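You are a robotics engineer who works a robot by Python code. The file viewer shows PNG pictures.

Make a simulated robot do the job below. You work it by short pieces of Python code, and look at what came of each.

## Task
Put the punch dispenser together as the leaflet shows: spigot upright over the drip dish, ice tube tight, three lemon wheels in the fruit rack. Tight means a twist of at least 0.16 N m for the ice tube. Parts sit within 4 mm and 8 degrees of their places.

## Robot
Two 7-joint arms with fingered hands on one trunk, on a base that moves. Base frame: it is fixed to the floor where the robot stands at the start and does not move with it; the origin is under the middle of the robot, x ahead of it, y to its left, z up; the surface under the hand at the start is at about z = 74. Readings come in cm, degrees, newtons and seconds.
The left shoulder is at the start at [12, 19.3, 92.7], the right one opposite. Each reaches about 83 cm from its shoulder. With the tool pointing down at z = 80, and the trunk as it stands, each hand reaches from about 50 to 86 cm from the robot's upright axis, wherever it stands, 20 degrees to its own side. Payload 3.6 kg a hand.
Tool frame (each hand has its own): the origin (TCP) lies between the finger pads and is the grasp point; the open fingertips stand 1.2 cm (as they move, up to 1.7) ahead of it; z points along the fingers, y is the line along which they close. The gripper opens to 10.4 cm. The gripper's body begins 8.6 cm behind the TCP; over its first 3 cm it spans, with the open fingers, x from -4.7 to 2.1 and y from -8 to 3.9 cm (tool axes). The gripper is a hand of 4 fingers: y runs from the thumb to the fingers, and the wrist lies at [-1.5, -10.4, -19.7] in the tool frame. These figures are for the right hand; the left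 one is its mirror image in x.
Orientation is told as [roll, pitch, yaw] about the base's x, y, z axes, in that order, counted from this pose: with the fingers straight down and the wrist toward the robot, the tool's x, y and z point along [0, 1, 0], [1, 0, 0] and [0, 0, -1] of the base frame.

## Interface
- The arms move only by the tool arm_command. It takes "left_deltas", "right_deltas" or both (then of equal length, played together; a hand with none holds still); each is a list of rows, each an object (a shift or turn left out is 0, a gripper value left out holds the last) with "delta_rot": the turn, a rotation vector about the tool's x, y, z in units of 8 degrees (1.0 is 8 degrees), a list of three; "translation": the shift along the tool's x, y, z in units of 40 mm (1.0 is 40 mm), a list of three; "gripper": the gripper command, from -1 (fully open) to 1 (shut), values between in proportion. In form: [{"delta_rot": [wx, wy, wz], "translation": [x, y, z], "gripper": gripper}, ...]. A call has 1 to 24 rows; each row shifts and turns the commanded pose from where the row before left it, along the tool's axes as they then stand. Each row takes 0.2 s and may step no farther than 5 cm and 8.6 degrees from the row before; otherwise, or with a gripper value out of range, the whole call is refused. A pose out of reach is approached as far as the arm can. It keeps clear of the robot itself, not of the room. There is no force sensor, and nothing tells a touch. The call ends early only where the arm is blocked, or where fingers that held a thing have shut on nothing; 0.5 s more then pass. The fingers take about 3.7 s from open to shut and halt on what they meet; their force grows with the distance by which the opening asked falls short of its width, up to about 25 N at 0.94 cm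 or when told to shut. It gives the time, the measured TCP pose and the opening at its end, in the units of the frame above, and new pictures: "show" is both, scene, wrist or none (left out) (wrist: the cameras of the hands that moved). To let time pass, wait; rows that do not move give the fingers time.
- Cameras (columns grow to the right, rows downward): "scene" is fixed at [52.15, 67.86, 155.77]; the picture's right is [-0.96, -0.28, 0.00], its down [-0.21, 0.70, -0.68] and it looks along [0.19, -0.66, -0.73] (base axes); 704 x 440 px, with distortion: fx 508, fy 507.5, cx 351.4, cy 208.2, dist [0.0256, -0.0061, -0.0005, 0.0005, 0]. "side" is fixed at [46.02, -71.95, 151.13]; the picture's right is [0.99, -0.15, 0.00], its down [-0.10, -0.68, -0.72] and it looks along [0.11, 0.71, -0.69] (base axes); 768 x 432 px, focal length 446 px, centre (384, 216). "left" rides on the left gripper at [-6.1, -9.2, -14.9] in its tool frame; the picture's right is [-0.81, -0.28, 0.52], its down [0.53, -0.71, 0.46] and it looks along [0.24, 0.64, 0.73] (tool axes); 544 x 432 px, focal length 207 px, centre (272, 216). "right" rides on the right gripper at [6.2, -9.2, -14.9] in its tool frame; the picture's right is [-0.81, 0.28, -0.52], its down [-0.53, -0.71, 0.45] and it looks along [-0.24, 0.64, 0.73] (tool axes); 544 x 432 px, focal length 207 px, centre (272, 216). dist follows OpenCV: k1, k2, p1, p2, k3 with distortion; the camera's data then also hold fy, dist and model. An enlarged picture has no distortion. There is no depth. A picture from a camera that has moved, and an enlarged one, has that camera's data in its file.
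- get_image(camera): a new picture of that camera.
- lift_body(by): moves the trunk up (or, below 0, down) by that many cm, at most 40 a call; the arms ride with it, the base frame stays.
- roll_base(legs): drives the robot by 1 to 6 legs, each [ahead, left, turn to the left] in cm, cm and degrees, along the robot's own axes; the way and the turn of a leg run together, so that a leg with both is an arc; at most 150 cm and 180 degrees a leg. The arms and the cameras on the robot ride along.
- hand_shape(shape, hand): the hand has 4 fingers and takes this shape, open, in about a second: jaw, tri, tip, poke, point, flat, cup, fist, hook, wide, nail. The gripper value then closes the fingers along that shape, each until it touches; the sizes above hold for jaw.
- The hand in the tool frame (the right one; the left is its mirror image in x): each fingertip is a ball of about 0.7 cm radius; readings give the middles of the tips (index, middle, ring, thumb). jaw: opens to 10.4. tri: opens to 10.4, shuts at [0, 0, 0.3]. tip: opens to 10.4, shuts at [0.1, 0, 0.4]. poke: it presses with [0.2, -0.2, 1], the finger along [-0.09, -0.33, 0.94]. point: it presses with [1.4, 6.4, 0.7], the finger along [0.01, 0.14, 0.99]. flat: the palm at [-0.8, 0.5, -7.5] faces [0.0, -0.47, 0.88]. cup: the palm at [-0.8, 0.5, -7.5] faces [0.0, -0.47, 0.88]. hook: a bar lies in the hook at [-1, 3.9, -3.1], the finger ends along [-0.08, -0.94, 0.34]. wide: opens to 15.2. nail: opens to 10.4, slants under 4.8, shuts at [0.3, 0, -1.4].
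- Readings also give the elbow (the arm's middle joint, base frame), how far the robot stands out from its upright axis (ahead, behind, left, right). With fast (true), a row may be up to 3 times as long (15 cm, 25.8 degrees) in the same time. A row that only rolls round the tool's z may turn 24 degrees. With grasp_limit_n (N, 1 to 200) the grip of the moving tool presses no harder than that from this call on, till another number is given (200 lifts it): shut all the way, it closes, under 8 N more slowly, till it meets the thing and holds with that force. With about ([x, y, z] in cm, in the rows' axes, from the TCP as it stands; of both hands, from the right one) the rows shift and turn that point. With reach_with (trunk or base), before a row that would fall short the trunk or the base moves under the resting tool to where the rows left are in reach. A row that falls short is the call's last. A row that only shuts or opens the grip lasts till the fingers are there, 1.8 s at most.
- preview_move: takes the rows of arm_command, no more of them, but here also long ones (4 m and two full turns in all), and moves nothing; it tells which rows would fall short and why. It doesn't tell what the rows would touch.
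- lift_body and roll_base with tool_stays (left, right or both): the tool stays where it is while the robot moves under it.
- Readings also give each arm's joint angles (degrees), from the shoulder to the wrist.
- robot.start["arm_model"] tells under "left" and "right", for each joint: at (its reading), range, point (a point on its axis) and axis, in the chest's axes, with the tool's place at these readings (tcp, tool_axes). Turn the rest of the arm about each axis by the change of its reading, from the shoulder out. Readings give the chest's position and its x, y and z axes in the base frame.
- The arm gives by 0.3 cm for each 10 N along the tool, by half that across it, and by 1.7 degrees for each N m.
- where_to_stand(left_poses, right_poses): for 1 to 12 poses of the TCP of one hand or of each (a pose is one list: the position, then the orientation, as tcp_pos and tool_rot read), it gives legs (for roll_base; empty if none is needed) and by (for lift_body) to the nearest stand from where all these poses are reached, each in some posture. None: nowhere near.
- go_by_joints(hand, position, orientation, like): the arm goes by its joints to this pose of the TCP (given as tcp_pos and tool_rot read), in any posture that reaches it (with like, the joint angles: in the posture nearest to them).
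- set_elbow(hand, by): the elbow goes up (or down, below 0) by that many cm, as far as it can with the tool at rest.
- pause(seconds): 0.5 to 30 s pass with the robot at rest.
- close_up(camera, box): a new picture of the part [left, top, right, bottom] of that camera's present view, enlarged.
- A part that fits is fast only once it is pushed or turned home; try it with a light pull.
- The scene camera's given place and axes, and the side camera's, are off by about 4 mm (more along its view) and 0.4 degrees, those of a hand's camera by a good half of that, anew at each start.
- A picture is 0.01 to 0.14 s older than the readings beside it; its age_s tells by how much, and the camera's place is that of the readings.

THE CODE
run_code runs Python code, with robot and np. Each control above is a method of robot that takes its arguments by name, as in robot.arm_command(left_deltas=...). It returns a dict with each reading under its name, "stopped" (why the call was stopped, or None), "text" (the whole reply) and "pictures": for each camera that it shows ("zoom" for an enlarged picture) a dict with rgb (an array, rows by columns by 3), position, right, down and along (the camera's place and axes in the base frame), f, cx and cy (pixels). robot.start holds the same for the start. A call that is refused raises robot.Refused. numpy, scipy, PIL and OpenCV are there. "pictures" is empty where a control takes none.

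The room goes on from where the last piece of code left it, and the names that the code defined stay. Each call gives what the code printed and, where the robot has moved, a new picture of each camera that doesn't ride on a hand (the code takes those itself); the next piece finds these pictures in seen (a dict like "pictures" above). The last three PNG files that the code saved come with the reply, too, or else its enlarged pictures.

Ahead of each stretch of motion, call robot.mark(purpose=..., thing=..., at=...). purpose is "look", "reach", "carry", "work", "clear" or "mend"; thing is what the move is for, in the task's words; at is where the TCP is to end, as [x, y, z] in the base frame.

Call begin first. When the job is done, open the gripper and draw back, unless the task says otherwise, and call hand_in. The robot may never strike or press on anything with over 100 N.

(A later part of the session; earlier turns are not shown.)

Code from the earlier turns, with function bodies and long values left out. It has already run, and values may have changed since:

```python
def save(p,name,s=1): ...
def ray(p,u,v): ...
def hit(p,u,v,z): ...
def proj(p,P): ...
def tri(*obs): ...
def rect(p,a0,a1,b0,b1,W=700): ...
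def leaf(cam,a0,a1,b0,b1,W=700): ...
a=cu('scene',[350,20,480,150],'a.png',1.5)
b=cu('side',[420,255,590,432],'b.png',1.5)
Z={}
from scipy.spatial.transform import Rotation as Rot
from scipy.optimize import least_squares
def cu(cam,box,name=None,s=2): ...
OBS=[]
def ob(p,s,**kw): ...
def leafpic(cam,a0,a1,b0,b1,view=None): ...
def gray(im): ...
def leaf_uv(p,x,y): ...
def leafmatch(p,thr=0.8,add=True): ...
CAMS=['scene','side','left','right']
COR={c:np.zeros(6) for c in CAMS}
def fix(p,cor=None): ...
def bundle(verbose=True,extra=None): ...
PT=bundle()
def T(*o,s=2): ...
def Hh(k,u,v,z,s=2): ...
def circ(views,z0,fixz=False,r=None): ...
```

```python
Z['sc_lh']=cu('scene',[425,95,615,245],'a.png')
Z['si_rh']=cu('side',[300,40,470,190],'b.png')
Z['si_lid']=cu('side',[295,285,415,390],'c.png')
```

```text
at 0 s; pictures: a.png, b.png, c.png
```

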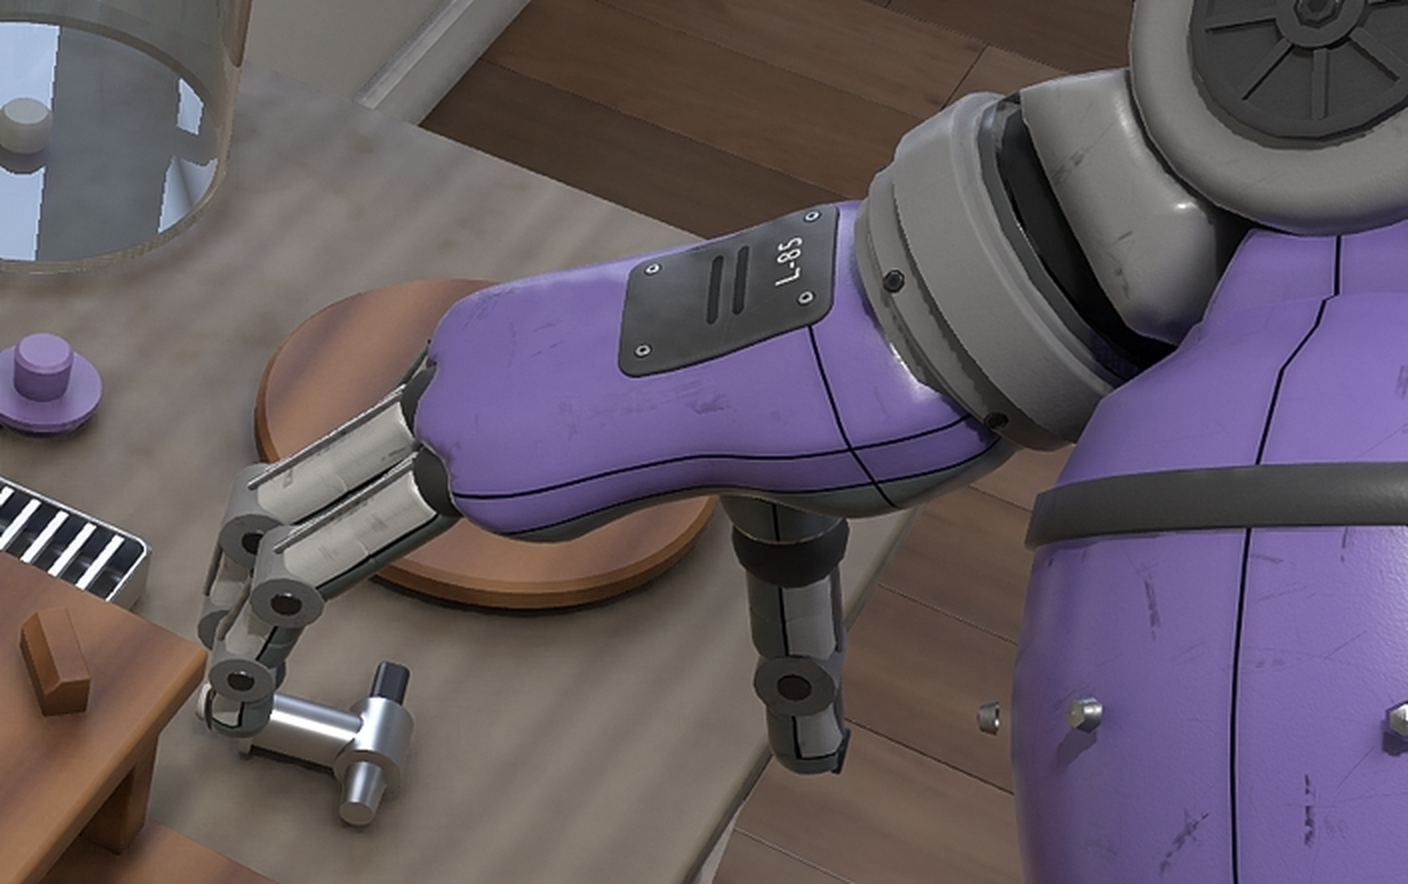

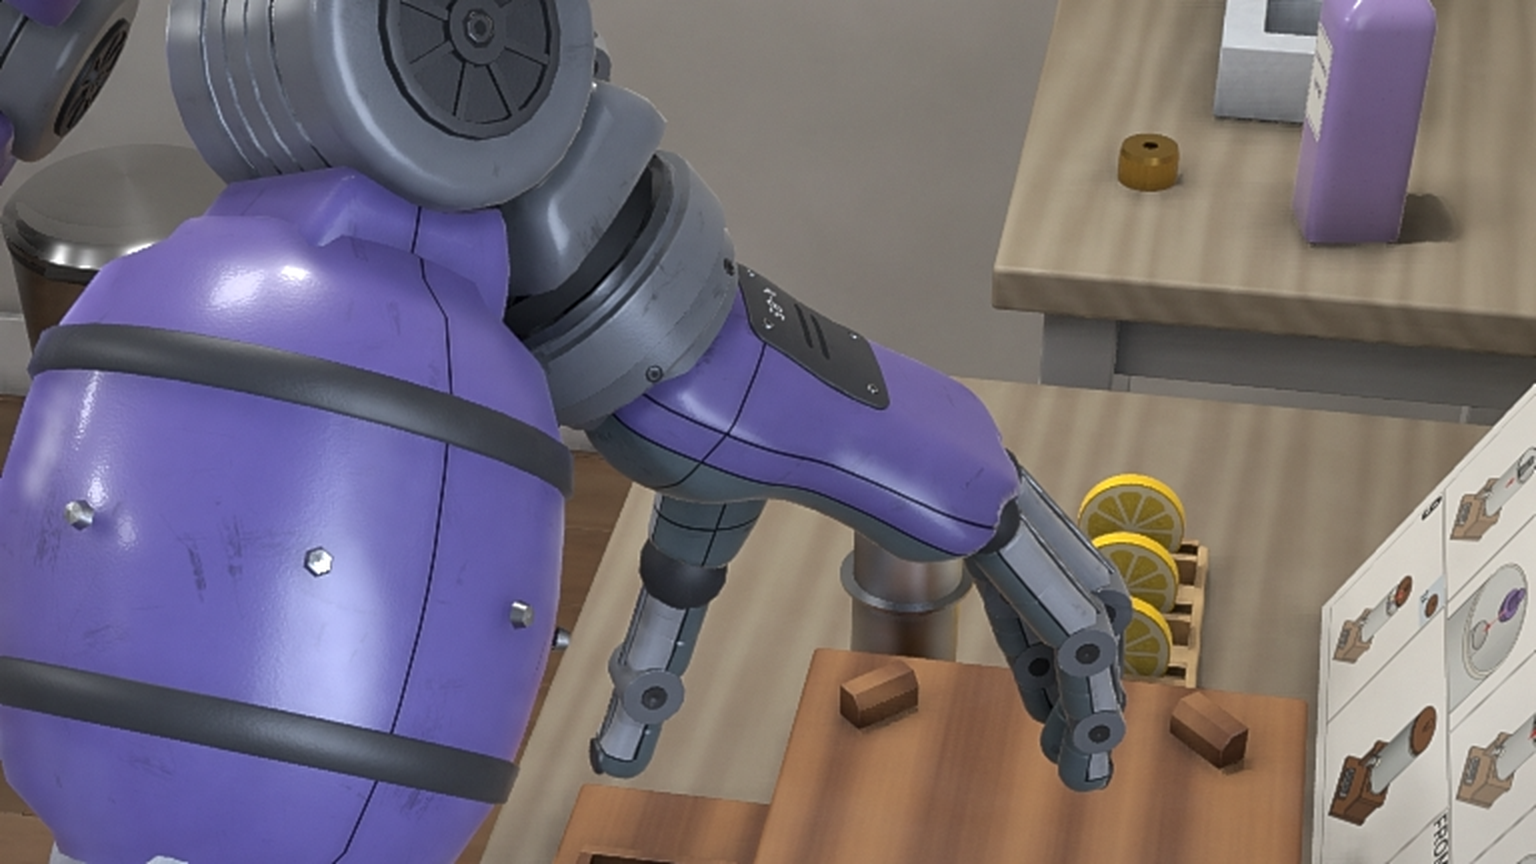

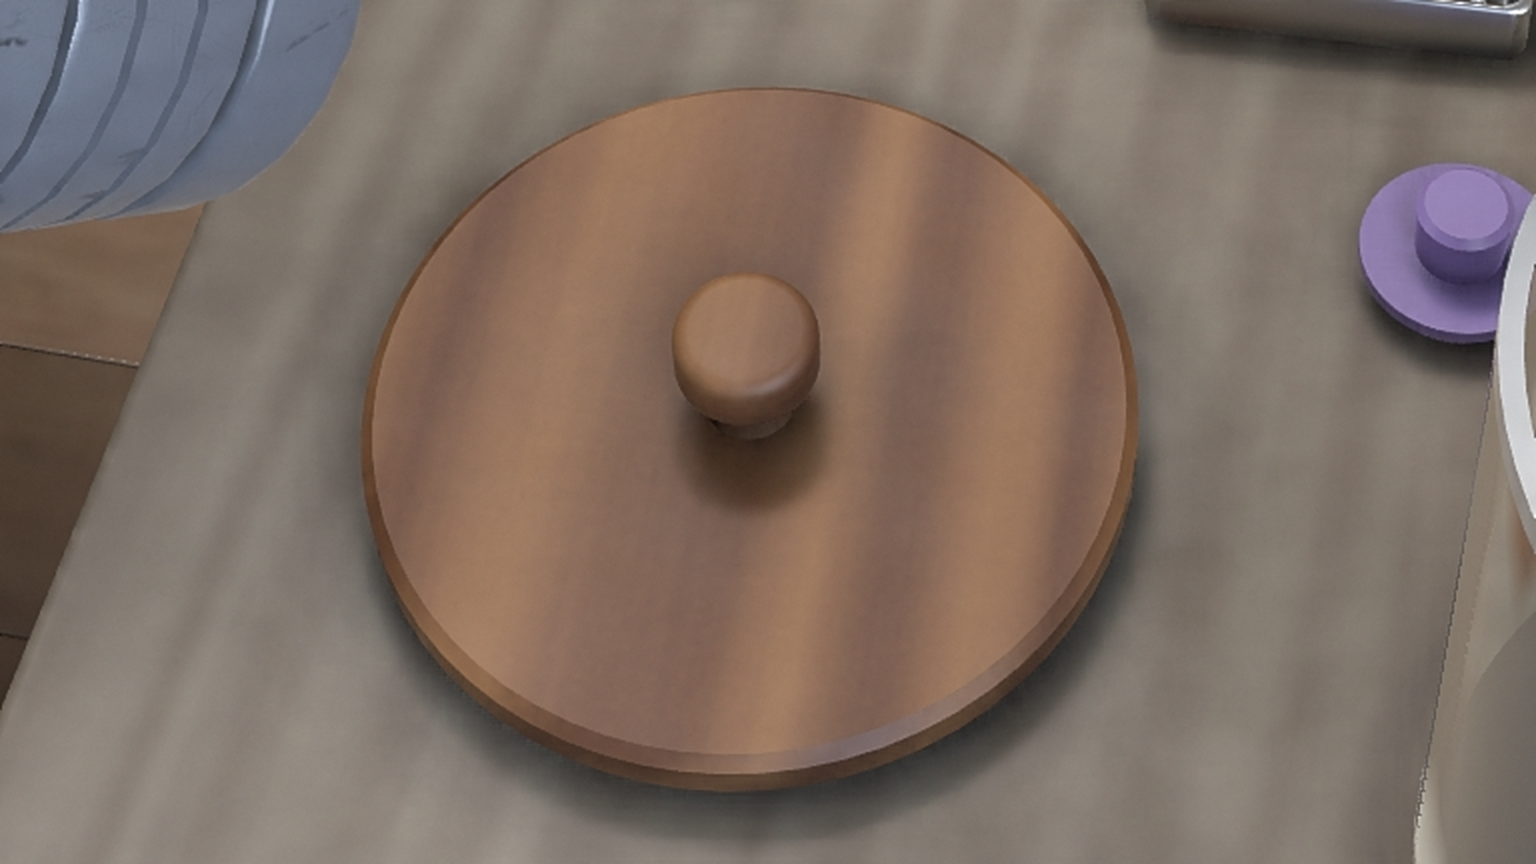

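```python
Z['si_dish']=cu('side',[395,255,457,297],'a.png')
Z['sc_port']=cu('scene',[355,75,425,135],'b.png')
Z['si_port']=cu('side',[465,365,570,425],'c.png')
print('spig tip',T(('r_sp',824,143),('l_sp',165,192),('si_sp',1092,351)))
print('flange',T(('r_sp',717,268),('l_sp',284,301),('si_sp',900,370)))
print('nozzle',T(('r_sp',236,470),('l_sp',296,684),('sc_lh',356,810)))
print('handle',T(('r_sp',738,707),('l_sp',935,415),('si_sp',499,712)))
print('lid',circ([('si_lid',2,[(374,440),(760,90),(1127,410),(750,754),(500,685),(1020,664),(480,205),(1040,200)]),('sc_lh',2,[(265,410),(520,590),(400,571),(650,560),(330,305)])],75.5))
# blocks: inner bottom corners
for k,pts in [('sc_st',[(556,127),(624,119),(847,272),(828,230)]),('si_st',[(703,192),(776,162),(1092,196),(1153,239)])]:
    print([Hh(k,u,v,84.55) for u,v in pts])
print(np.mean([PT[k] for k in('tBR','tFR','tFL','tBL')],0),np.mean([PT[k] for k in('fBR','fFR','fFL','fBL')],0))
print(robot.where_to_stand(right_poses=[[64.5,-13.5,75.5,0,0,71],[53,11.8,77,0,0,-19],[70,-31,90,0,20,80],[67,-2,104,0,20,-100],[52,-8,75.3,0,0,90],[82.5,-20,77,0,0,0],[47,-26,78,0,0,30],[69,6,110,0,0,30]],left_poses=[[67.6,25.7,88,0,0,-20],[69,6,122,0,0,0],[69,6,99,0,0,60],[69,6,99,0,0,-120],[82.4,38.6,79,0,0,-108]])['text'])
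```

```text
spig tip (array([55.58, -7.35, 75.05]), [0.1, 0.07, 0.05])
flange (array([53.58, -7.21, 74.97]), [0.08, 0.06, 0.03])
nozzle (array([49.32, -3.82, 74.81]), [0.04, 0.08, 0.05])
handle (array([ 48.97, -10.91,  74.75]), [0.1, 0.09, 0.05])
lid (array([ 47.22, -24.77,  75.15,   8.92]), 0.131)
[array([74.25, -1.25, 84.55]), array([71.44, -2.63, 84.55]), array([59.74,  3.64, 84.55]), array([61.04,  1.47, 84.55])]
[array([63.38, 14.12, 84.55]), array([66.18, 15.42, 84.55]), array([76.46, 11.91, 84.55]), array([77.86,  9.3 , 84.55])]
[69.12  6.27 84.5 ] [53.08 11.76 76.12]
legs: [[30.0, 22.5, 0.0], [0.0, 0.0, -15.0]]
by: 30.0
at 0 s; pictures: scene, side, a.png, b.png, c.png
```

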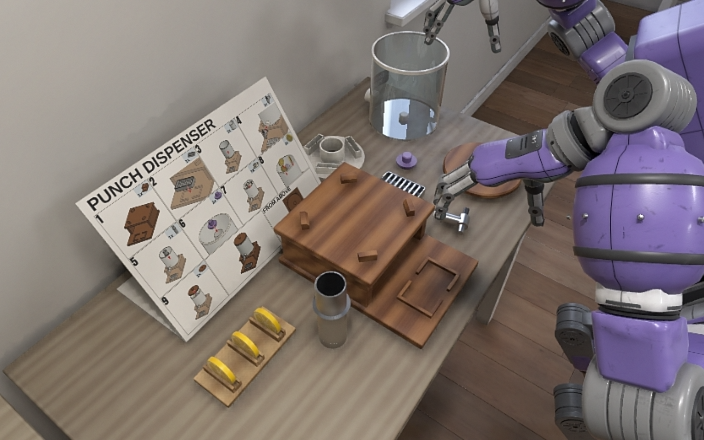

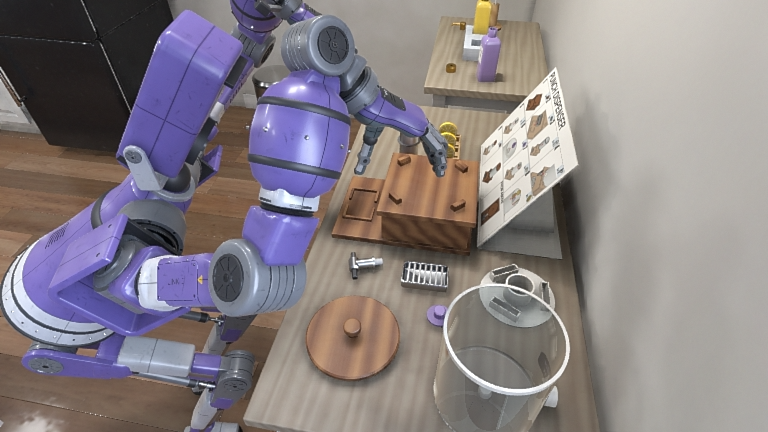

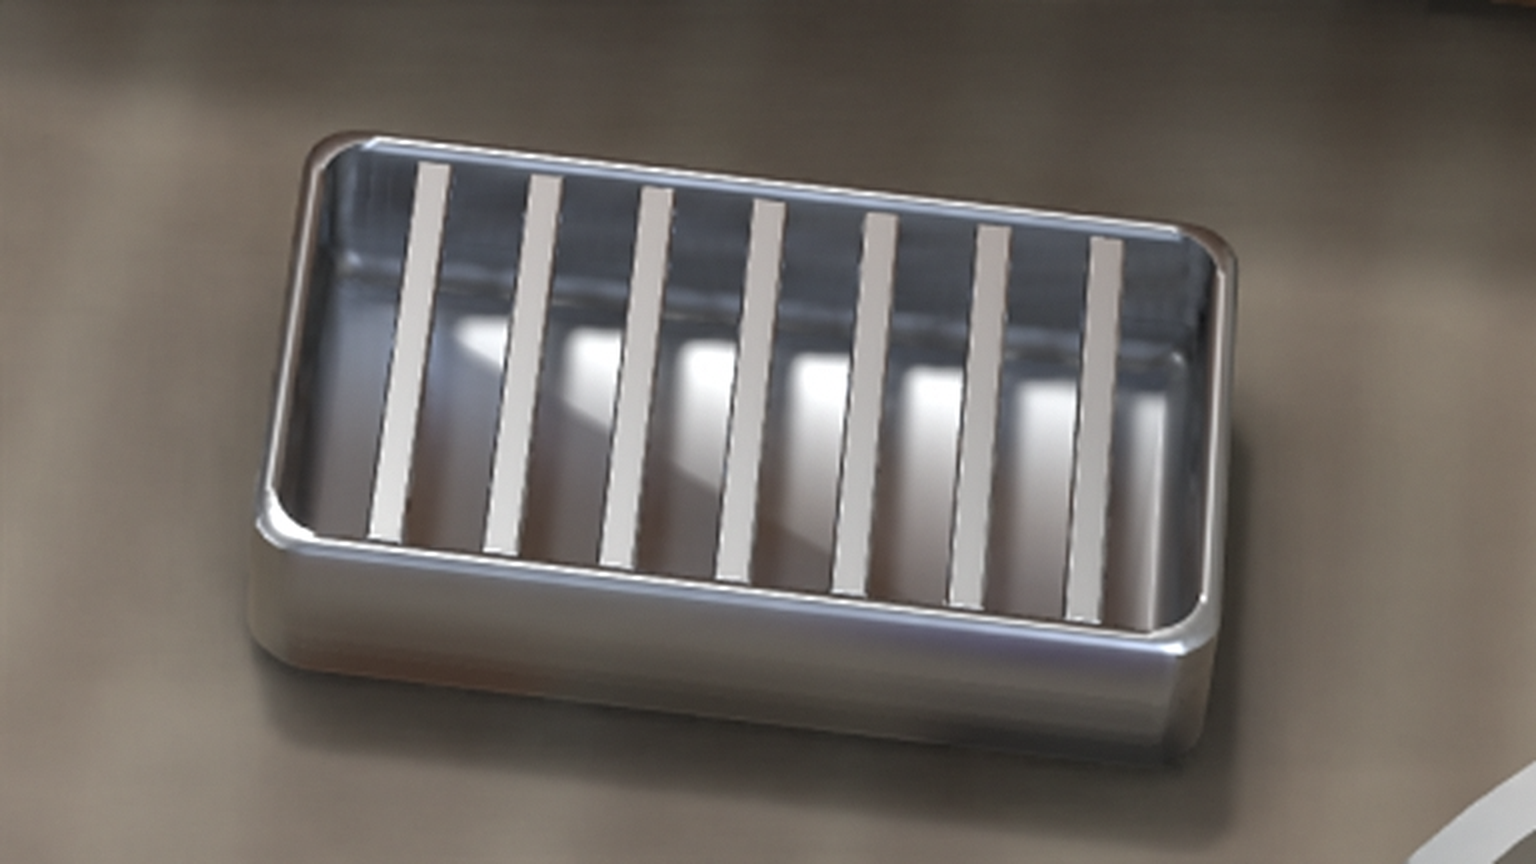

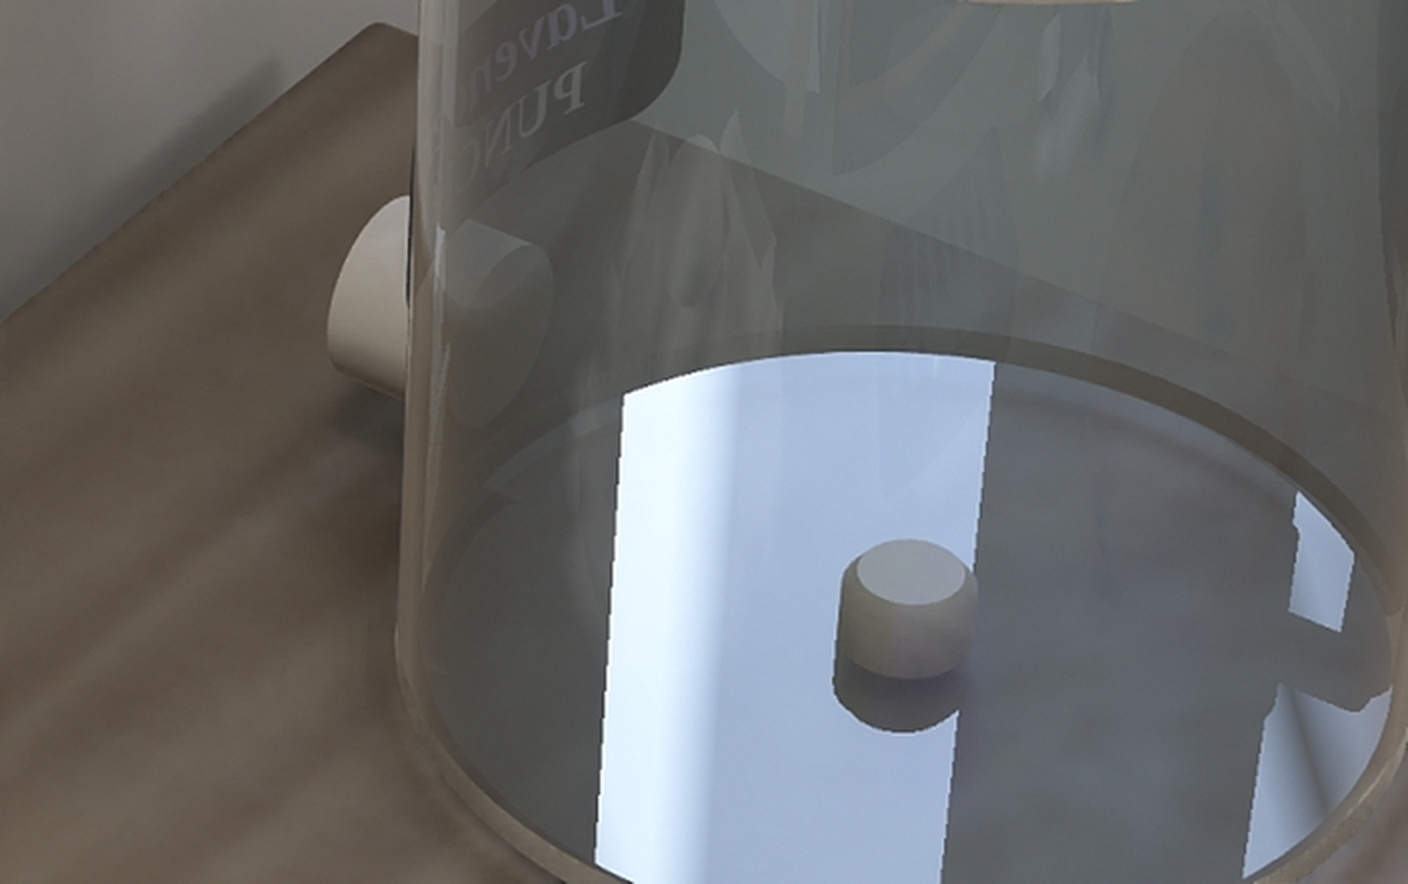

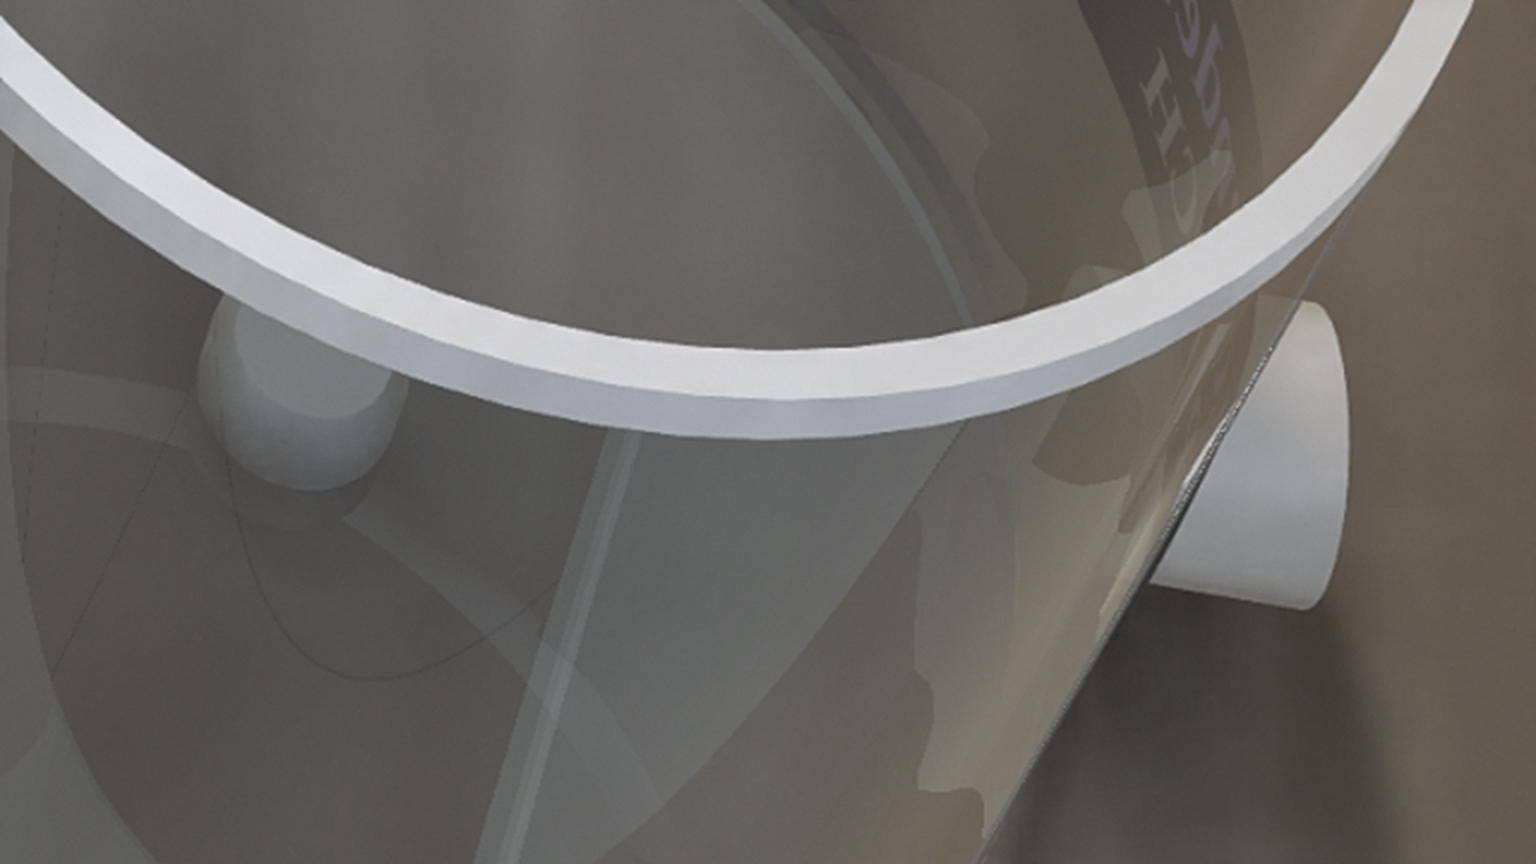

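```python
def dirv(a): return np.array([np.cos(np.radians(a)),np.sin(np.radians(a)),0])
EZ=np.array([0,0,1.])
def ring(c,n,r,N=360):
    n=np.array(n,float);n/=np.linalg.norm(n);e1=np.cross(n,[0,0,1] if abs(n[2])<.9 else [1,0,0]);e1/=np.linalg.norm(e1);e2=np.cross(n,e1)
    t=np.linspace(0,2*np.pi,N+1)[:,None];return np.array(c)+r*(np.cos(t)*e1+np.sin(t)*e2)
def cdist(p,curve,pts,s=2):
    uv=proj(fix(p),curve)*s;A=uv[:-1];B=uv[1:]-A;out=[]
    for q in np.array(pts,float):
        t=np.clip(((q-A)*B).sum(1)/((B*B).sum(1)+1e-12),0,1);D=q-A-t[:,None]*B;d=np.linalg.norm(D,axis=1);i=d.argmin()
        out.append(d[i]*np.sign(B[i,0]*D[i,1]-B[i,1]*D[i,0]))
    return np.array(out)
JC0=np.array([69.13,-39.42,0])
def res(x):
    n=dirv(x[0]);o=ring(JC0+n*x[1]+EZ*x[2],n,x[3]);i=ring(JC0+n*x[4]+EZ*x[2],n,x[3])
    return np.r_[cdist(Z['sc_port'],o,[(405,196),(328,330),(340,365),(360,237)]),cdist(Z['si_port'],o,[(1318,303),(1350,430),(1308,609),(1338,550)]),cdist(Z['sc_port'],i,[(530,242),(554,285),(475,428)])]
s=least_squares(res,[-18,11,77,1.6,8.7]);print(s.x,s.fun)
for o in [[('si_dish',434,164),('r_rack',150,594)],[('si_dish',1107,238),('r_rack',367,420)],[('si_dish',384,541),('r_rack',287,731),('sc_rack',1248,689)],[('si_dish',1082,622),('r_rack',489,543),('sc_rack',958,562)]]: print(T(*o))
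for u,v in [(768,170),(733,605),(278,340),(1233,420),(733,715)]: print(Hh('si_dish',u,v,75.5))
print('dish bottom',Hh('si_dish',733,715,73.75))
print('stud',T(('sc_port',911,572),('si_port',313,345)),Hh('sc_port',840,600,75.1),Hh('sc_port',978,605,75.1))
AM=robot.start['arm_model']
R0=np.array([[0,1,0],[1,0,0],[0,0,-1.]]).T
def RM(r,p,y): return Rot.from_euler('xyz',[r,p,y],degrees=True).as_matrix()@R0
def RPY(R): return Rot.from_matrix(R@R0.T).as_euler('xyz',degrees=True)
def rv(ax,deg): 
    ax=np.array(ax,float);return Rot.from_rotvec(ax/np.linalg.norm(ax)*np.radians(deg)).as_matrix()
def fk(h,q,chest):
    m=AM[h];R=np.eye(3);t=np.zeros(3);P=[];A=[]
    for i in range(7):
        p=np.array(m['point'][i]);ax=np.array(m['axis'][i]);P.append(R@p+t);A.append(R@ax)
        a=np.radians(q[i]-m['at'][i]);K=np.array([[0,-ax[2],ax[1]],[ax[2],0,-ax[0]],[-ax[1],ax[0],0]])
        Ri=np.eye(3)+np.sin(a)*K+(1-np.cos(a))*K@K
        t=R@(p-Ri@p)+t;R=R@Ri
    cp,cR=chest
    return cp+cR@(R@np.array(m['tcp'])+t),cR@R@np.array(m['tool_axes']).T,cp+np.array(P)@cR.T,np.array(A)@cR.T
def chest_of(r): return np.array(r['chest position']),np.array(r['chest axes']).T
for h in('left','right'):
    p,R,P,A=fk(h,robot.start[h+'_joint angles'],chest_of(robot.start));print(p,RPY(R));print(P)
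    print(fk(h,[0]*7,(np.zeros(3),np.eye(3)))[:2])
save(cu('side',[0,200,330,432]),'a.png',2)
```

```text
[-19.13  11.32  76.96   1.71   8.72] [ 1.16 -1.39  3.24  0.76 -0.38 -0.99  0.07  0.03 -0.94  0.7  -2.24]
(array([61.38, -9.35, 75.84]), [0.03, 0.03])
(array([ 68.28, -11.5 ,  75.91]), [0.04, 0.04])
(array([ 59.94, -14.14,  75.64]), [0.05, 0.06, 0.01])
(array([ 66.87, -16.26,  75.65]), [0.07, 0.09, 0.03])
[64.97 -9.71 75.5 ]
[ 63.33 -15.4   75.5 ]
[ 59.31 -11.23  75.5 ]
[ 69.06 -13.81  75.5 ]
[ 63.03 -16.77  75.5 ]
dish bottom [ 63.42 -15.5   73.75]
stud (array([ 69.11, -39.45,  75.51]), [0.02, 0.02]) [ 70.25 -38.85  75.1 ] [ 67.88 -39.41  75.1 ]
[ 47.27  19.84 107.53] [-0.02  0.09  0.11]
[[ 12.06  12.42  92.66]
 [ 12.06  19.22  92.66]
 [ 17.24  26.15  96.22]
 [ 30.16  40.59 106.73]
 [ 33.49  35.64 114.33]
 [ 36.86  21.32 127.27]
 [ 40.16  21.33 122.88]]
(array([ -1.53,  17.75, -82.04]), array([[ 0. ,  0.8, -0.6],
       [ 1. , -0. ,  0. ],
       [-0. , -0.6, -0.8]]))
[ 56.44 -17.48 109.58] [-0.02 -0.09  0.11]
[[ 12.06 -12.5   92.66]
 [ 12.06 -19.3   92.66]
 [ 18.99 -24.39  96.35]
 [ 35.61 -34.23 106.96]
 [ 40.31 -30.67 114.62]
 [ 45.97 -18.99 129.29]
 [ 49.28 -18.99 124.9 ]]
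(array([ -1.53, -17.75, -82.03]), array([[-0. ,  0.8, -0.6],
       [ 1. ,  0. , -0. ],
       [ 0. , -0.6, -0.8]]))
at 0 s; pictures: a.png
```

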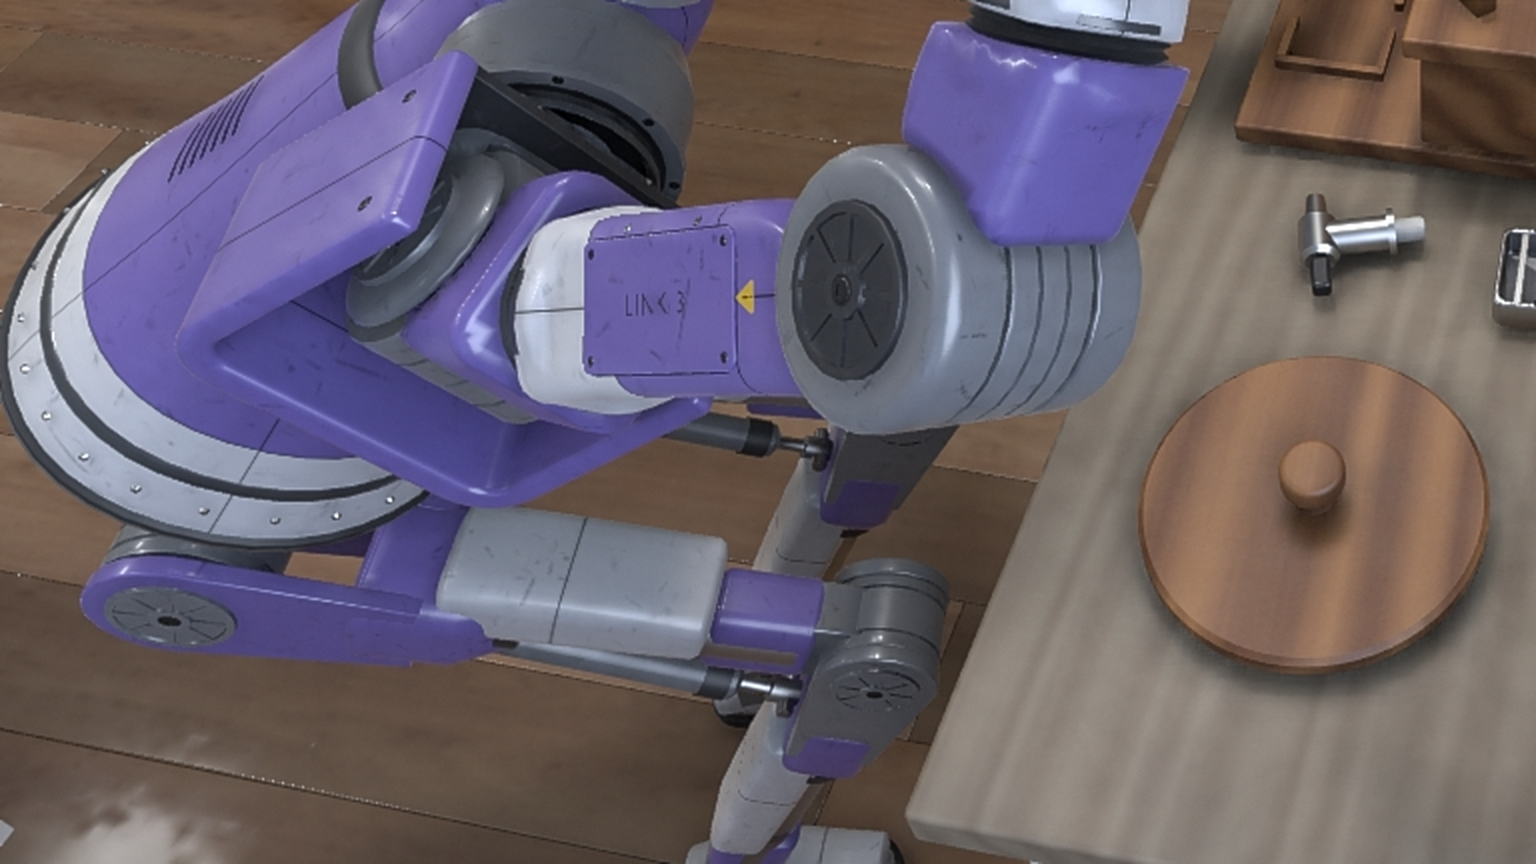

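```python
from scipy.ndimage import gaussian_filter1d
ST=dict(robot.start)
TH=-18.6;U=dirv(TH);V=dirv(TH+90);J=np.array([69.12,6.27,0]);TZ=73.72
def W(u,v,z): return J+u*U+v*V+z*EZ
def uvz(p): d=np.array(p)-J; return np.array([d@U,d@V,d[2]])
def pose(h): return np.array(ST[h+'_tcp_pos'],float),RM(*ST[h+'_tool_rot'])
def G(gap): return float(np.clip(1-2*gap/10.4,-1,1))
def ang(Ra,Rb): return np.degrees(np.linalg.norm(Rot.from_matrix(Ra.T@Rb).as_rotvec()))
def mix(A,B,t): return A[0]+(B[0]-A[0])*t, A[1]@Rot.from_rotvec(t*Rot.from_matrix(A[1].T@B[1]).as_rotvec()).as_matrix()
def path(wps,v=4.0,w=7.5,blend=5.0,n=None,ease=True):
    wps=[(np.array(x[0],float),x[1]) for x in wps];D=[wps[0]];cur=wps[0]
    L=lambda A,B:max(np.linalg.norm(A[0]-B[0]),ang(A[1],B[1])*v/w,1e-9)
    bl=blend if hasattr(blend,'__len__') else [blend]*len(wps)
    for i in range(1,len(wps)):
        if i<len(wps)-1:
            a=mix(wps[i],wps[i-1],min(.5,bl[i-1]/L(wps[i],wps[i-1])));b=mix(wps[i],wps[i+1],min(.5,bl[i-1]/L(wps[i],wps[i+1])))
            D+=[mix(cur,a,t) for t in np.linspace(0,1,9)[1:]]
            D+=[mix(mix(a,wps[i],t),mix(wps[i],b,t),t) for t in np.linspace(0,1,11)[1:]];cur=b
        else: D+=[mix(cur,wps[i],t) for t in np.linspace(0,1,9)[1:]]
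    s=np.r_[0,np.cumsum([L(D[i],D[i+1]) for i in range(len(D)-1)])]/v
    def prof(n):
        k=np.arange(n);return np.minimum(1,np.minimum((k+1)/2.2,(n-k)/3.2)) if ease else np.ones(n)
    m=1
    while prof(m).sum()<s[-1]: m+=1
    m=max(m,n or 0);f=np.cumsum(prof(m));f=f/f[-1]*s[-1];out=[wps[0]]
    for x in f:
        i=min(np.searchsorted(s,x,'right')-1,len(D)-2);out.append(mix(D[i],D[i+1],float(np.clip((x-s[i])/(s[i+1]-s[i]),0,1))))
    return out
def rows(P,g=None):
    out=[]
    for i in range(len(P)-1):
        r={'translation':[float(x) for x in P[i][1].T@(P[i+1][0]-P[i][0])/4],'delta_rot':[float(x) for x in np.degrees(Rot.from_matrix(P[i][1].T@P[i+1][1]).as_rotvec())/8]}
        if g is not None and i==0: r['gripper']=g
        out.append(r)
    return out
def upd(r,hs=('left','right')):
    ST.update({k:v for k,v in r.items() if k!='pictures'})
    if r.get('stopped'): print('STOPPED:',r['stopped'])
    for h in hs: print(h,ST[h+'_tcp_pos'],ST[h+'_tool_rot'],'gap',ST[h+'_finger_gap'],'q',ST[h+'_joint angles'],'elb',ST[h+'_elbow'])
    return r
def run(left=None,right=None,quiet=False,**kw):
    n=max(len(left or []),len(right or []));hs=[h for h,x in(('left',left),('right',right)) if x]
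    R={h:list(x)+[{'translation':[0,0,0]}]*(n-len(x)) for h,x in(('left',left),('right',right)) if x}
    for i in range(0,n,24):
        r=robot.arm_command(**{h+'_deltas':R[h][i:i+24] for h in hs},**kw)
        if r.get('stopped'): break
    upd(r,() if quiet else hs)
    ex=[l for l in r['text'].split('\n') if l.split(':')[0] not in robot.start]
    if ex: print(ex)
    return r
def go(h,wps,g=None,lim=None,**kw):
    k={} if lim is None else {'grasp_limit_n':lim}
    return run(**{h:rows(path([pose(h)]+wps,**kw),g)},**k)
def grip(h,g,lim=None,n=1):
    k={} if lim is None else {'grasp_limit_n':lim}
    r=run(**{h:[{'gripper':g}]*n},**k);print(ST[h+'_fingertips']);return r
def prev(**k):
    R={h:rows([pose(h)]+[(np.array(p,float),r) for p,r in w]) for h,w in k.items()};n=max(map(len,R.values()))
    print(robot.preview_move(**{h+'_deltas':x+[{'translation':[0,0,0]}]*(n-len(x)) for h,x in R.items()})['text'])
def mark(purpose,thing,at): robot.mark(purpose=purpose,thing=thing,at=[round(float(x),1) for x in at])
DISH=np.array([64.17,-12.6,75.4]);SEAT=np.array([53.08,11.76,77.0])
Rd0=RM(0,0,72.8);Rd1=RM(0,0,TH)
prev(right=[(DISH+12*EZ,Rd0),(DISH,Rd0),(DISH+5*EZ,Rd0),(W(-19,-17,82),RM(0,0,30)),(SEAT+4*EZ,Rd1),(SEAT,Rd1)],left=[([46,38,98],RM(0,0,0))])
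for by in (0,):
    print(robot.where_to_stand(right_poses=[[72,-31,89,0,20,71],[66.3,-2,103,0,20,-108],[66.3,-2,100,0,20,-108],[52,-7.2,75.3,0,0,86],[82.5,-20,77,0,0,-10],[47,-25,78,0,0,50],[69,6,110,0,0,20],[69,6,99,0,0,20]],left_poses=[[67.6,25.7,88,0,0,-20],[69,6,122,0,0,0],[69,6,99,0,0,40],[69,6,99,0,0,-120],[82.4,38.6,79,0,0,-108]])['text'])
```

```text
right hand would fall short: row 1, 2, 3, 4 (row 1: joint 7 at its end (1 is at the shoulder); short by 10.9 cm and 33.0 degrees; another posture of the arm reaches the last pose; with reach_with the robot looks for a place from which the rows are in reach)
left fingertips at the last pose, as now bent (base frame): [[51.7, 37.4, 97.6], [51.8, 39.1, 97.5], [51.9, 40.8, 97.9], [40.0, 38.0, 97.7]]
right fingertips at the last pose, as now bent (base frame): [[58.5, 10.5, 76.7], [58.1, 8.8, 76.6], [57.5, 7.2, 77.0], [47.2, 13.6, 76.8]]
legs: None
by: None
at 0 s; pictures: scene, side
```

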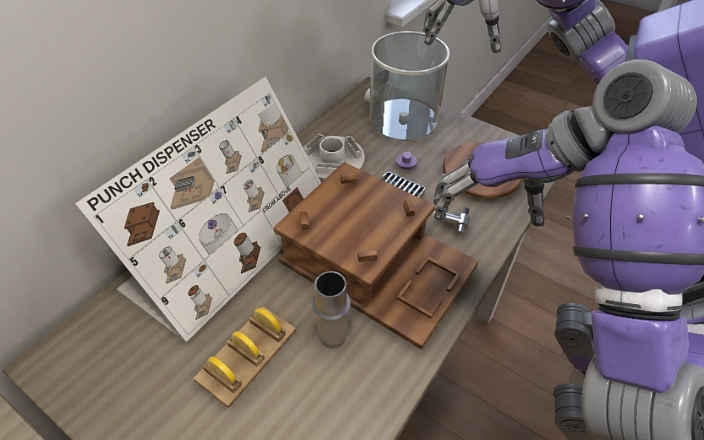

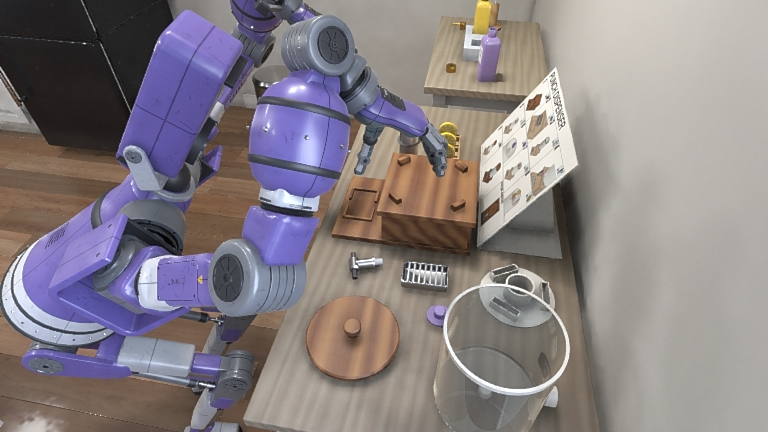

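```python
ZC={h:fk(h,[0]*7,(np.zeros(3),np.eye(3))) for h in AM}
for h in ZC: print(np.hstack([ZC[h][2],ZC[h][3]]))
def Rax(ax,d):
    a=np.radians(d);K=np.array([[0,-ax[2],ax[1]],[ax[2],0,-ax[0]],[-ax[1],ax[0],0]]);return np.eye(3)+np.sin(a)*K+(1-np.cos(a))*K@K
TB={}
for h in ZC:
    t,R,P,A=ZC[h];qs=np.arange(0,150,.5);d=np.array([np.linalg.norm(P[3]+Rax(A[3],q)@(P[5]-P[3])-P[1]) for q in qs]);i=d.argmax();TB[h]=(d[i:][::-1],qs[i:][::-1]);print(qs[i],d[i],d[-12])
```

```text
[[  2.    12.46   0.     0.    -1.     0.  ]
 [  2.    19.26   0.     1.     0.     0.  ]
 [  2.    19.26  -9.36  -0.     0.     1.  ]
 [  4.92  19.26 -31.2   -0.    -1.     0.  ]
 [  2.    19.26 -40.42  -0.     0.     1.  ]
 [  2.    19.25 -60.01  -0.    -1.     0.  ]
 [  2.    19.25 -65.5   -0.     0.     1.  ]]
[[  2.   -12.46   0.     0.    -1.     0.  ]
 [  2.   -19.26   0.    -1.     0.     0.  ]
 [  2.   -19.26  -9.36  -0.    -0.    -1.  ]
 [  4.91 -19.27 -31.2   -0.    -1.    -0.  ]
 [  2.   -19.26 -40.42  -0.     0.    -1.  ]
 [  2.   -19.25 -60.    -0.    -1.    -0.  ]
 [  2.   -19.25 -65.5    0.     0.    -1.  ]]
11.0 60.28948173910443 24.206163790330407
11.0 60.28276934054979 24.18409826065317
at 0 s; pictures: none, as the robot has not moved
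```

```python
SW=np.arange(-20,141,5.)
def wrap(a): return (np.asarray(a)+180)%360-180
def ik(h,p,R,chest,br,sw=SW):
    # returns q (n,7), elbow (n,3), wrist ; swivel 0 = elbow straight down, 90 = outward
    cp,cR=chest;t0,Rt0,P,A=ZC[h];sg=1 if h=='left' else -1
    pc=cR.T@(np.array(p)-cp);Rc=cR.T@R@Rt0.T;w=pc+Rc@(P[5]-t0);d=w-P[1];L=np.linalg.norm(d)
    if L>60.2 or L<25: return None
    q4=np.interp(L,*TB[h]);R4=Rax(A[3],q4);w0=P[3]+R4@(P[5]-P[3])-P[1];n0=w0/np.linalg.norm(w0)
    e0=P[3]-P[1];k0=e0-n0*(e0@n0);k0/=np.linalg.norm(k0);F0=np.stack([n0,k0,np.cross(n0,k0)],1)
    n=d/L;dn=cR.T@(-EZ);dn=dn-n*(dn@n);dn/=np.linalg.norm(dn);out=sg*np.cross(n,dn)
    s=np.radians(np.atleast_1d(sw))[:,None];k=np.cos(s)*dn+np.sin(s)*out
    R3=np.stack([np.tile(n,(len(k),1)),k,np.cross(n,k)],2)@F0.T
    e=Rot.from_matrix(R3).as_euler('YXZ',degrees=True);q123=np.stack([wrap(-e[:,0]-50)+50,sg*e[:,1],sg*e[:,2]],1)
    f=Rot.from_matrix(np.swapaxes(R3@R4,1,2)@Rc).as_euler('ZYZ',degrees=True)
    if br>0: f=np.stack([wrap(f[:,0]+180),-f[:,1],wrap(f[:,2]+180)],1)
    q=np.column_stack([q123,np.full(len(k),q4),sg*f[:,0],-f[:,1],sg*f[:,2]])
    return q,cp+(P[1]+R3@e0)@cR.T,cp+cR@w
def marg(h,q): r=np.array(AM[h]['range']);return np.minimum(q-r[:,0],r[:,1]-q).min(-1)
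def swr(h,p,R,chest,br,m=3,sw=SW):
    s=ik(h,p,R,chest,br,sw)
    if s is None: return 'far'
    ok=sw[marg(h,s[0])>m];return '--' if len(ok)==0 else f'{ok.min():.0f}..{ok.max():.0f}'+('*' if len(ok)<(ok.max()-ok.min())/5+1 else '')
def cursw(h):
    sw=np.arange(-40,170,1.);q,e,w=ik(h,*pose(h),chest_of(ST),np.sign(ST[h+'_joint angles'][5]),sw);i=np.linalg.norm(e-ST[h+'_elbow'],axis=1).argmin();return sw[i],q[i]
print(cursw('left'),cursw('right'))
def mkchest(u,v,hd,z,fw,pitch): 
    R=rv(EZ,hd)@rv([0,1,0],pitch);return W(u,v,z)+dirv(hd)*fw,R
C0=chest_of(ST);C1=mkchest(-42,-5,TH,119,5,18)
for nm,C in(('C0',C0),('C1',C1)):
  for what,p,pit in(('dish',DISH,0),('seat',SEAT,0),('jar0',[72,-31,89],20),('jar1',[66,-2,102],20),('tube',[69,6,99],0),('high',[69,6,120],0)):
    for br in(1,-1):
        print(nm,what,br,[(y,swr('right',p,RM(0,pit,y),C,br)) for y in range(-170,181,30)])
```

```text
(np.float64(69.0), array([ 167.13,   47.86,  -63.96,  100.94,   93.74, -114.68,   53.65])) (np.float64(64.0), array([ 159.96,   33.15,  -58.05,   79.24, -103.53,  114.68, -138.88]))
C0 dish 1 [(-170, 'far'), (-140, 'far'), (-110, '120..140'), (-80, '105..140'), (-50, '85..140'), (-20, '-5..130*'), (10, '20..125'), (40, '0..20'), (70, '10..130'), (100, '30..135'), (130, '75..140'), (160, 'far')]
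C0 dish -1 [(-170, 'far'), (-140, 'far'), (-110, '120..140'), (-80, '105..140'), (-50, '85..140'), (-20, '-15..130*'), (10, '-20..125'), (40, '0..125'), (70, '10..130'), (100, '30..125'), (130, '75..125'), (160, 'far')]
C0 seat 1 [(-170, 'far'), (-140, 'far'), (-110, '--'), (-80, '--'), (-50, '105..140'), (-20, '85..135'), (10, '55..130'), (40, '20..130'), (70, '10..15'), (100, '15..140'), (130, '35..140'), (160, '70..140')]
C0 seat -1 [(-170, 'far'), (-140, 'far'), (-110, '--'), (-80, '--'), (-50, '105..140'), (-20, '85..135'), (10, '55..130'), (40, '15..130'), (70, '10..135'), (100, '15..130'), (130, '35..125'), (160, '70..125')]
C0 jar0 1 [(-170, 'far'), (-140, 'far'), (-110, 'far'), (-80, 'far'), (-50, 'far'), (-20, 'far'), (10, 'far'), (40, 'far'), (70, 'far'), (100, 'far'), (130, 'far'), (160, 'far')]
C0 jar0 -1 [(-170, 'far'), (-140, 'far'), (-110, 'far'), (-80, 'far'), (-50, 'far'), (-20, 'far'), (10, 'far'), (40, 'far'), (70, 'far'), (100, 'far'), (130, 'far'), (160, 'far')]
C0 jar1 1 [(-170, 'far'), (-140, 'far'), (-110, 'far'), (-80, 'far'), (-50, 'far'), (-20, 'far'), (10, 'far'), (40, 'far'), (70, 'far'), (100, 'far'), (130, 'far'), (160, 'far')]
C0 jar1 -1 [(-170, 'far'), (-140, 'far'), (-110, 'far'), (-80, 'far'), (-50, 'far'), (-20, 'far'), (10, 'far'), (40, 'far'), (70, 'far'), (100, 'far'), (130, 'far'), (160, 'far')]
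C0 tube 1 [(-170, 'far'), (-140, 'far'), (-110, 'far'), (-80, 'far'), (-50, 'far'), (-20, '60..135'), (10, '30..115'), (40, '10..10'), (70, 'far'), (100, 'far'), (130, 'far'), (160, 'far')]
C0 tube -1 [(-170, 'far'), (-140, 'far'), (-110, 'far'), (-80, 'far'), (-50, 'far'), (-20, '60..135'), (10, '15..115'), (40, '0..125'), (70, 'far'), (100, 'far'), (130, 'far'), (160, 'far')]
C0 high 1 [(-170, 'far'), (-140, 'far'), (-110, 'far'), (-80, 'far'), (-50, 'far'), (-20, 'far'), (10, 'far'), (40, 'far'), (70, 'far'), (100, 'far'), (130, 'far'), (160, 'far')]
C0 high -1 [(-170, 'far'), (-140, 'far'), (-110, 'far'), (-80, 'far'), (-50, 'far'), (-20, 'far'), (10, 'far'), (40, 'far'), (70, 'far'), (100, 'far'), (130, 'far'), (160, 'far')]
C1 dish 1 [(-170, '75..135'), (-140, '85..135'), (-110, '-20..135*'), (-80, '-20..130*'), (-50, '-20..125*'), (-20, '--'), (10, '5..100*'), (40, '-20..125*'), (70, '-5..130'), (100, '20..135'), (130, '45..135'), (160, '65..135')]
C1 dish -1 [(-170, '75..135'), (-140, '--'), (-110, '-20..85*'), (-80, '-20..130*'), (-50, '-20..125'), (-20, '-20..125'), (10, '-20..125'), (40, '-20..130'), (70, '-5..130'), (100, '20..135'), (130, '45..135'), (160, '65..135')]
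C1 seat 1 [(-170, '55..135'), (-140, '70..115'), (-110, '85..105'), (-80, '90..100'), (-50, '-20..105*'), (-20, '-20..110*'), (10, '-20..0'), (40, '--'), (70, '-20..105*'), (100, '-5..120'), (130, '20..135'), (160, '40..140')]
C1 seat -1 [(-170, '55..135'), (-140, '70..115'), (-110, '85..105'), (-80, '90..100'), (-50, '-20..-15'), (-20, '-20..110*'), (10, '-20..120'), (40, '-20..120'), (70, '-20..125'), (100, '-5..130'), (130, '20..135'), (160, '40..140')]
C1 jar0 1 [(-170, '75..135'), (-140, '70..135'), (-110, '60..130'), (-80, '-20..130*'), (-50, '30..130'), (-20, '35..130'), (10, '10..50'), (40, '10..130'), (70, '25..130'), (100, '45..135'), (130, '60..135'), (160, '70..135')]
C1 jar0 -1 [(-170, '--'), (-140, '70..135'), (-110, '60..130'), (-80, '-20..130*'), (-50, '-20..130'), (-20, '-20..130'), (10, '-20..130'), (40, '10..130'), (70, '25..130'), (100, '45..135'), (130, '60..135'), (160, '70..135')]
C1 jar1 1 [(-170, '85..140'), (-140, '90..140'), (-110, '90..140'), (-80, '90..140'), (-50, '80..140'), (-20, '70..140'), (10, '60..140'), (40, '55..130'), (70, '50..140*'), (100, '55..140'), (130, '65..140'), (160, '75..140')]
C1 jar1 -1 [(-170, '85..140'), (-140, '90..135'), (-110, '135..140'), (-80, '90..140'), (-50, '80..140'), (-20, '70..140'), (10, '60..140'), (40, '55..140'), (70, '50..140'), (100, '55..140'), (130, '65..140'), (160, '75..140')]
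C1 tube 1 [(-170, '100..140'), (-140, '115..140'), (-110, '115..140'), (-80, '110..140'), (-50, '100..140'), (-20, '80..140'), (10, '40..140'), (40, '35..140'), (70, '20..140'), (100, '30..140'), (130, '50..140'), (160, '75..140')]
C1 tube -1 [(-170, '100..140'), (-140, '115..130'), (-110, '--'), (-80, '110..140'), (-50, '100..140'), (-20, '80..140'), (10, '40..140'), (40, '20..140'), (70, '20..135'), (100, '30..125'), (130, '50..125'), (160, '75..135')]
C1 high 1 [(-170, '--'), (-140, '--'), (-110, '--'), (-80, '135..140'), (-50, '115..140'), (-20, '95..135'), (10, '65..130'), (40, '45..125'), (70, '85..135'), (100, '45..140'), (130, '70..140'), (160, '--')]
C1 high -1 [(-170, '--'), (-140, '--'), (-110, '--'), (-80, '135..140'), (-50, '115..140'), (-20, '95..135'), (10, '65..130'), (40, '45..130'), (70, '40..130'), (100, '45..115'), (130, '70..115'), (160, '--')]
at 0 s; pictures: none, as the robot has not moved
```

```python
mark('reach','drip dish',ST['right_tcp_pos'])
r=upd(robot.lift_body(by=32,tool_stays='both'));print(r['text'])
```

```text
left [47.19, 19.8, 107.53] [0.0, 0.3, -0.1] gap 10.37 q [112.6, 62.9, -91.1, 125.9, 59.2, -74.9, 67.3] elb [21.24, 45.47, 126.72]
right [56.44, -17.46, 109.39] [0.0, 0.2, 0.1] gap 10.36 q [103.6, 48.0, -76.7, 103.4, -121.2, 78.5, -124.7] elb [27.13, -40.45, 124.38]
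time: 5.5
left_tcp_pos: [47.19, 19.8, 107.53]
left_tool_rot: [0.0, 0.3, -0.1]
left_finger_gap: 10.37
left_shape: jaw
left_fingertips: [[-0.56, 5.86, 0.26], [1.11, 5.92, 0.35], [2.77, 5.92, -0.01], [-0.06, -5.89, 0.09]]
left_joint angles: [112.6, 62.9, -91.1, 125.9, 59.2, -74.9, 67.3]
left_elbow: [21.24, 45.47, 126.72]
right_tcp_pos: [56.44, -17.46, 109.39]
right_tool_rot: [0.0, 0.2, 0.1]
right_finger_gap: 10.36
right_shape: jaw
right_fingertips: [[0.54, 5.83, 0.3], [-1.1, 5.89, 0.46], [-2.77, 5.88, -0.03], [0.02, -5.86, 0.22]]
right_joint angles: [103.6, 48.0, -76.7, 103.4, -121.2, 78.5, -124.7]
right_elbow: [27.13, -40.45, 124.38]
trunk travel left (down, up): [-48.0, 5.6]
robot x, y, heading: [-0.36, -0.01, 0.3]
stands out: [64.0, 26.0, 52.0, 47.6]
chest position: [2.4, 0.04, 126.25]
chest axes: [[0.947, 0.0, -0.3213], [0.0, 1.0, 0.0], [0.3213, 0.0, 0.947]]
at 6 s; pictures: scene, side
```

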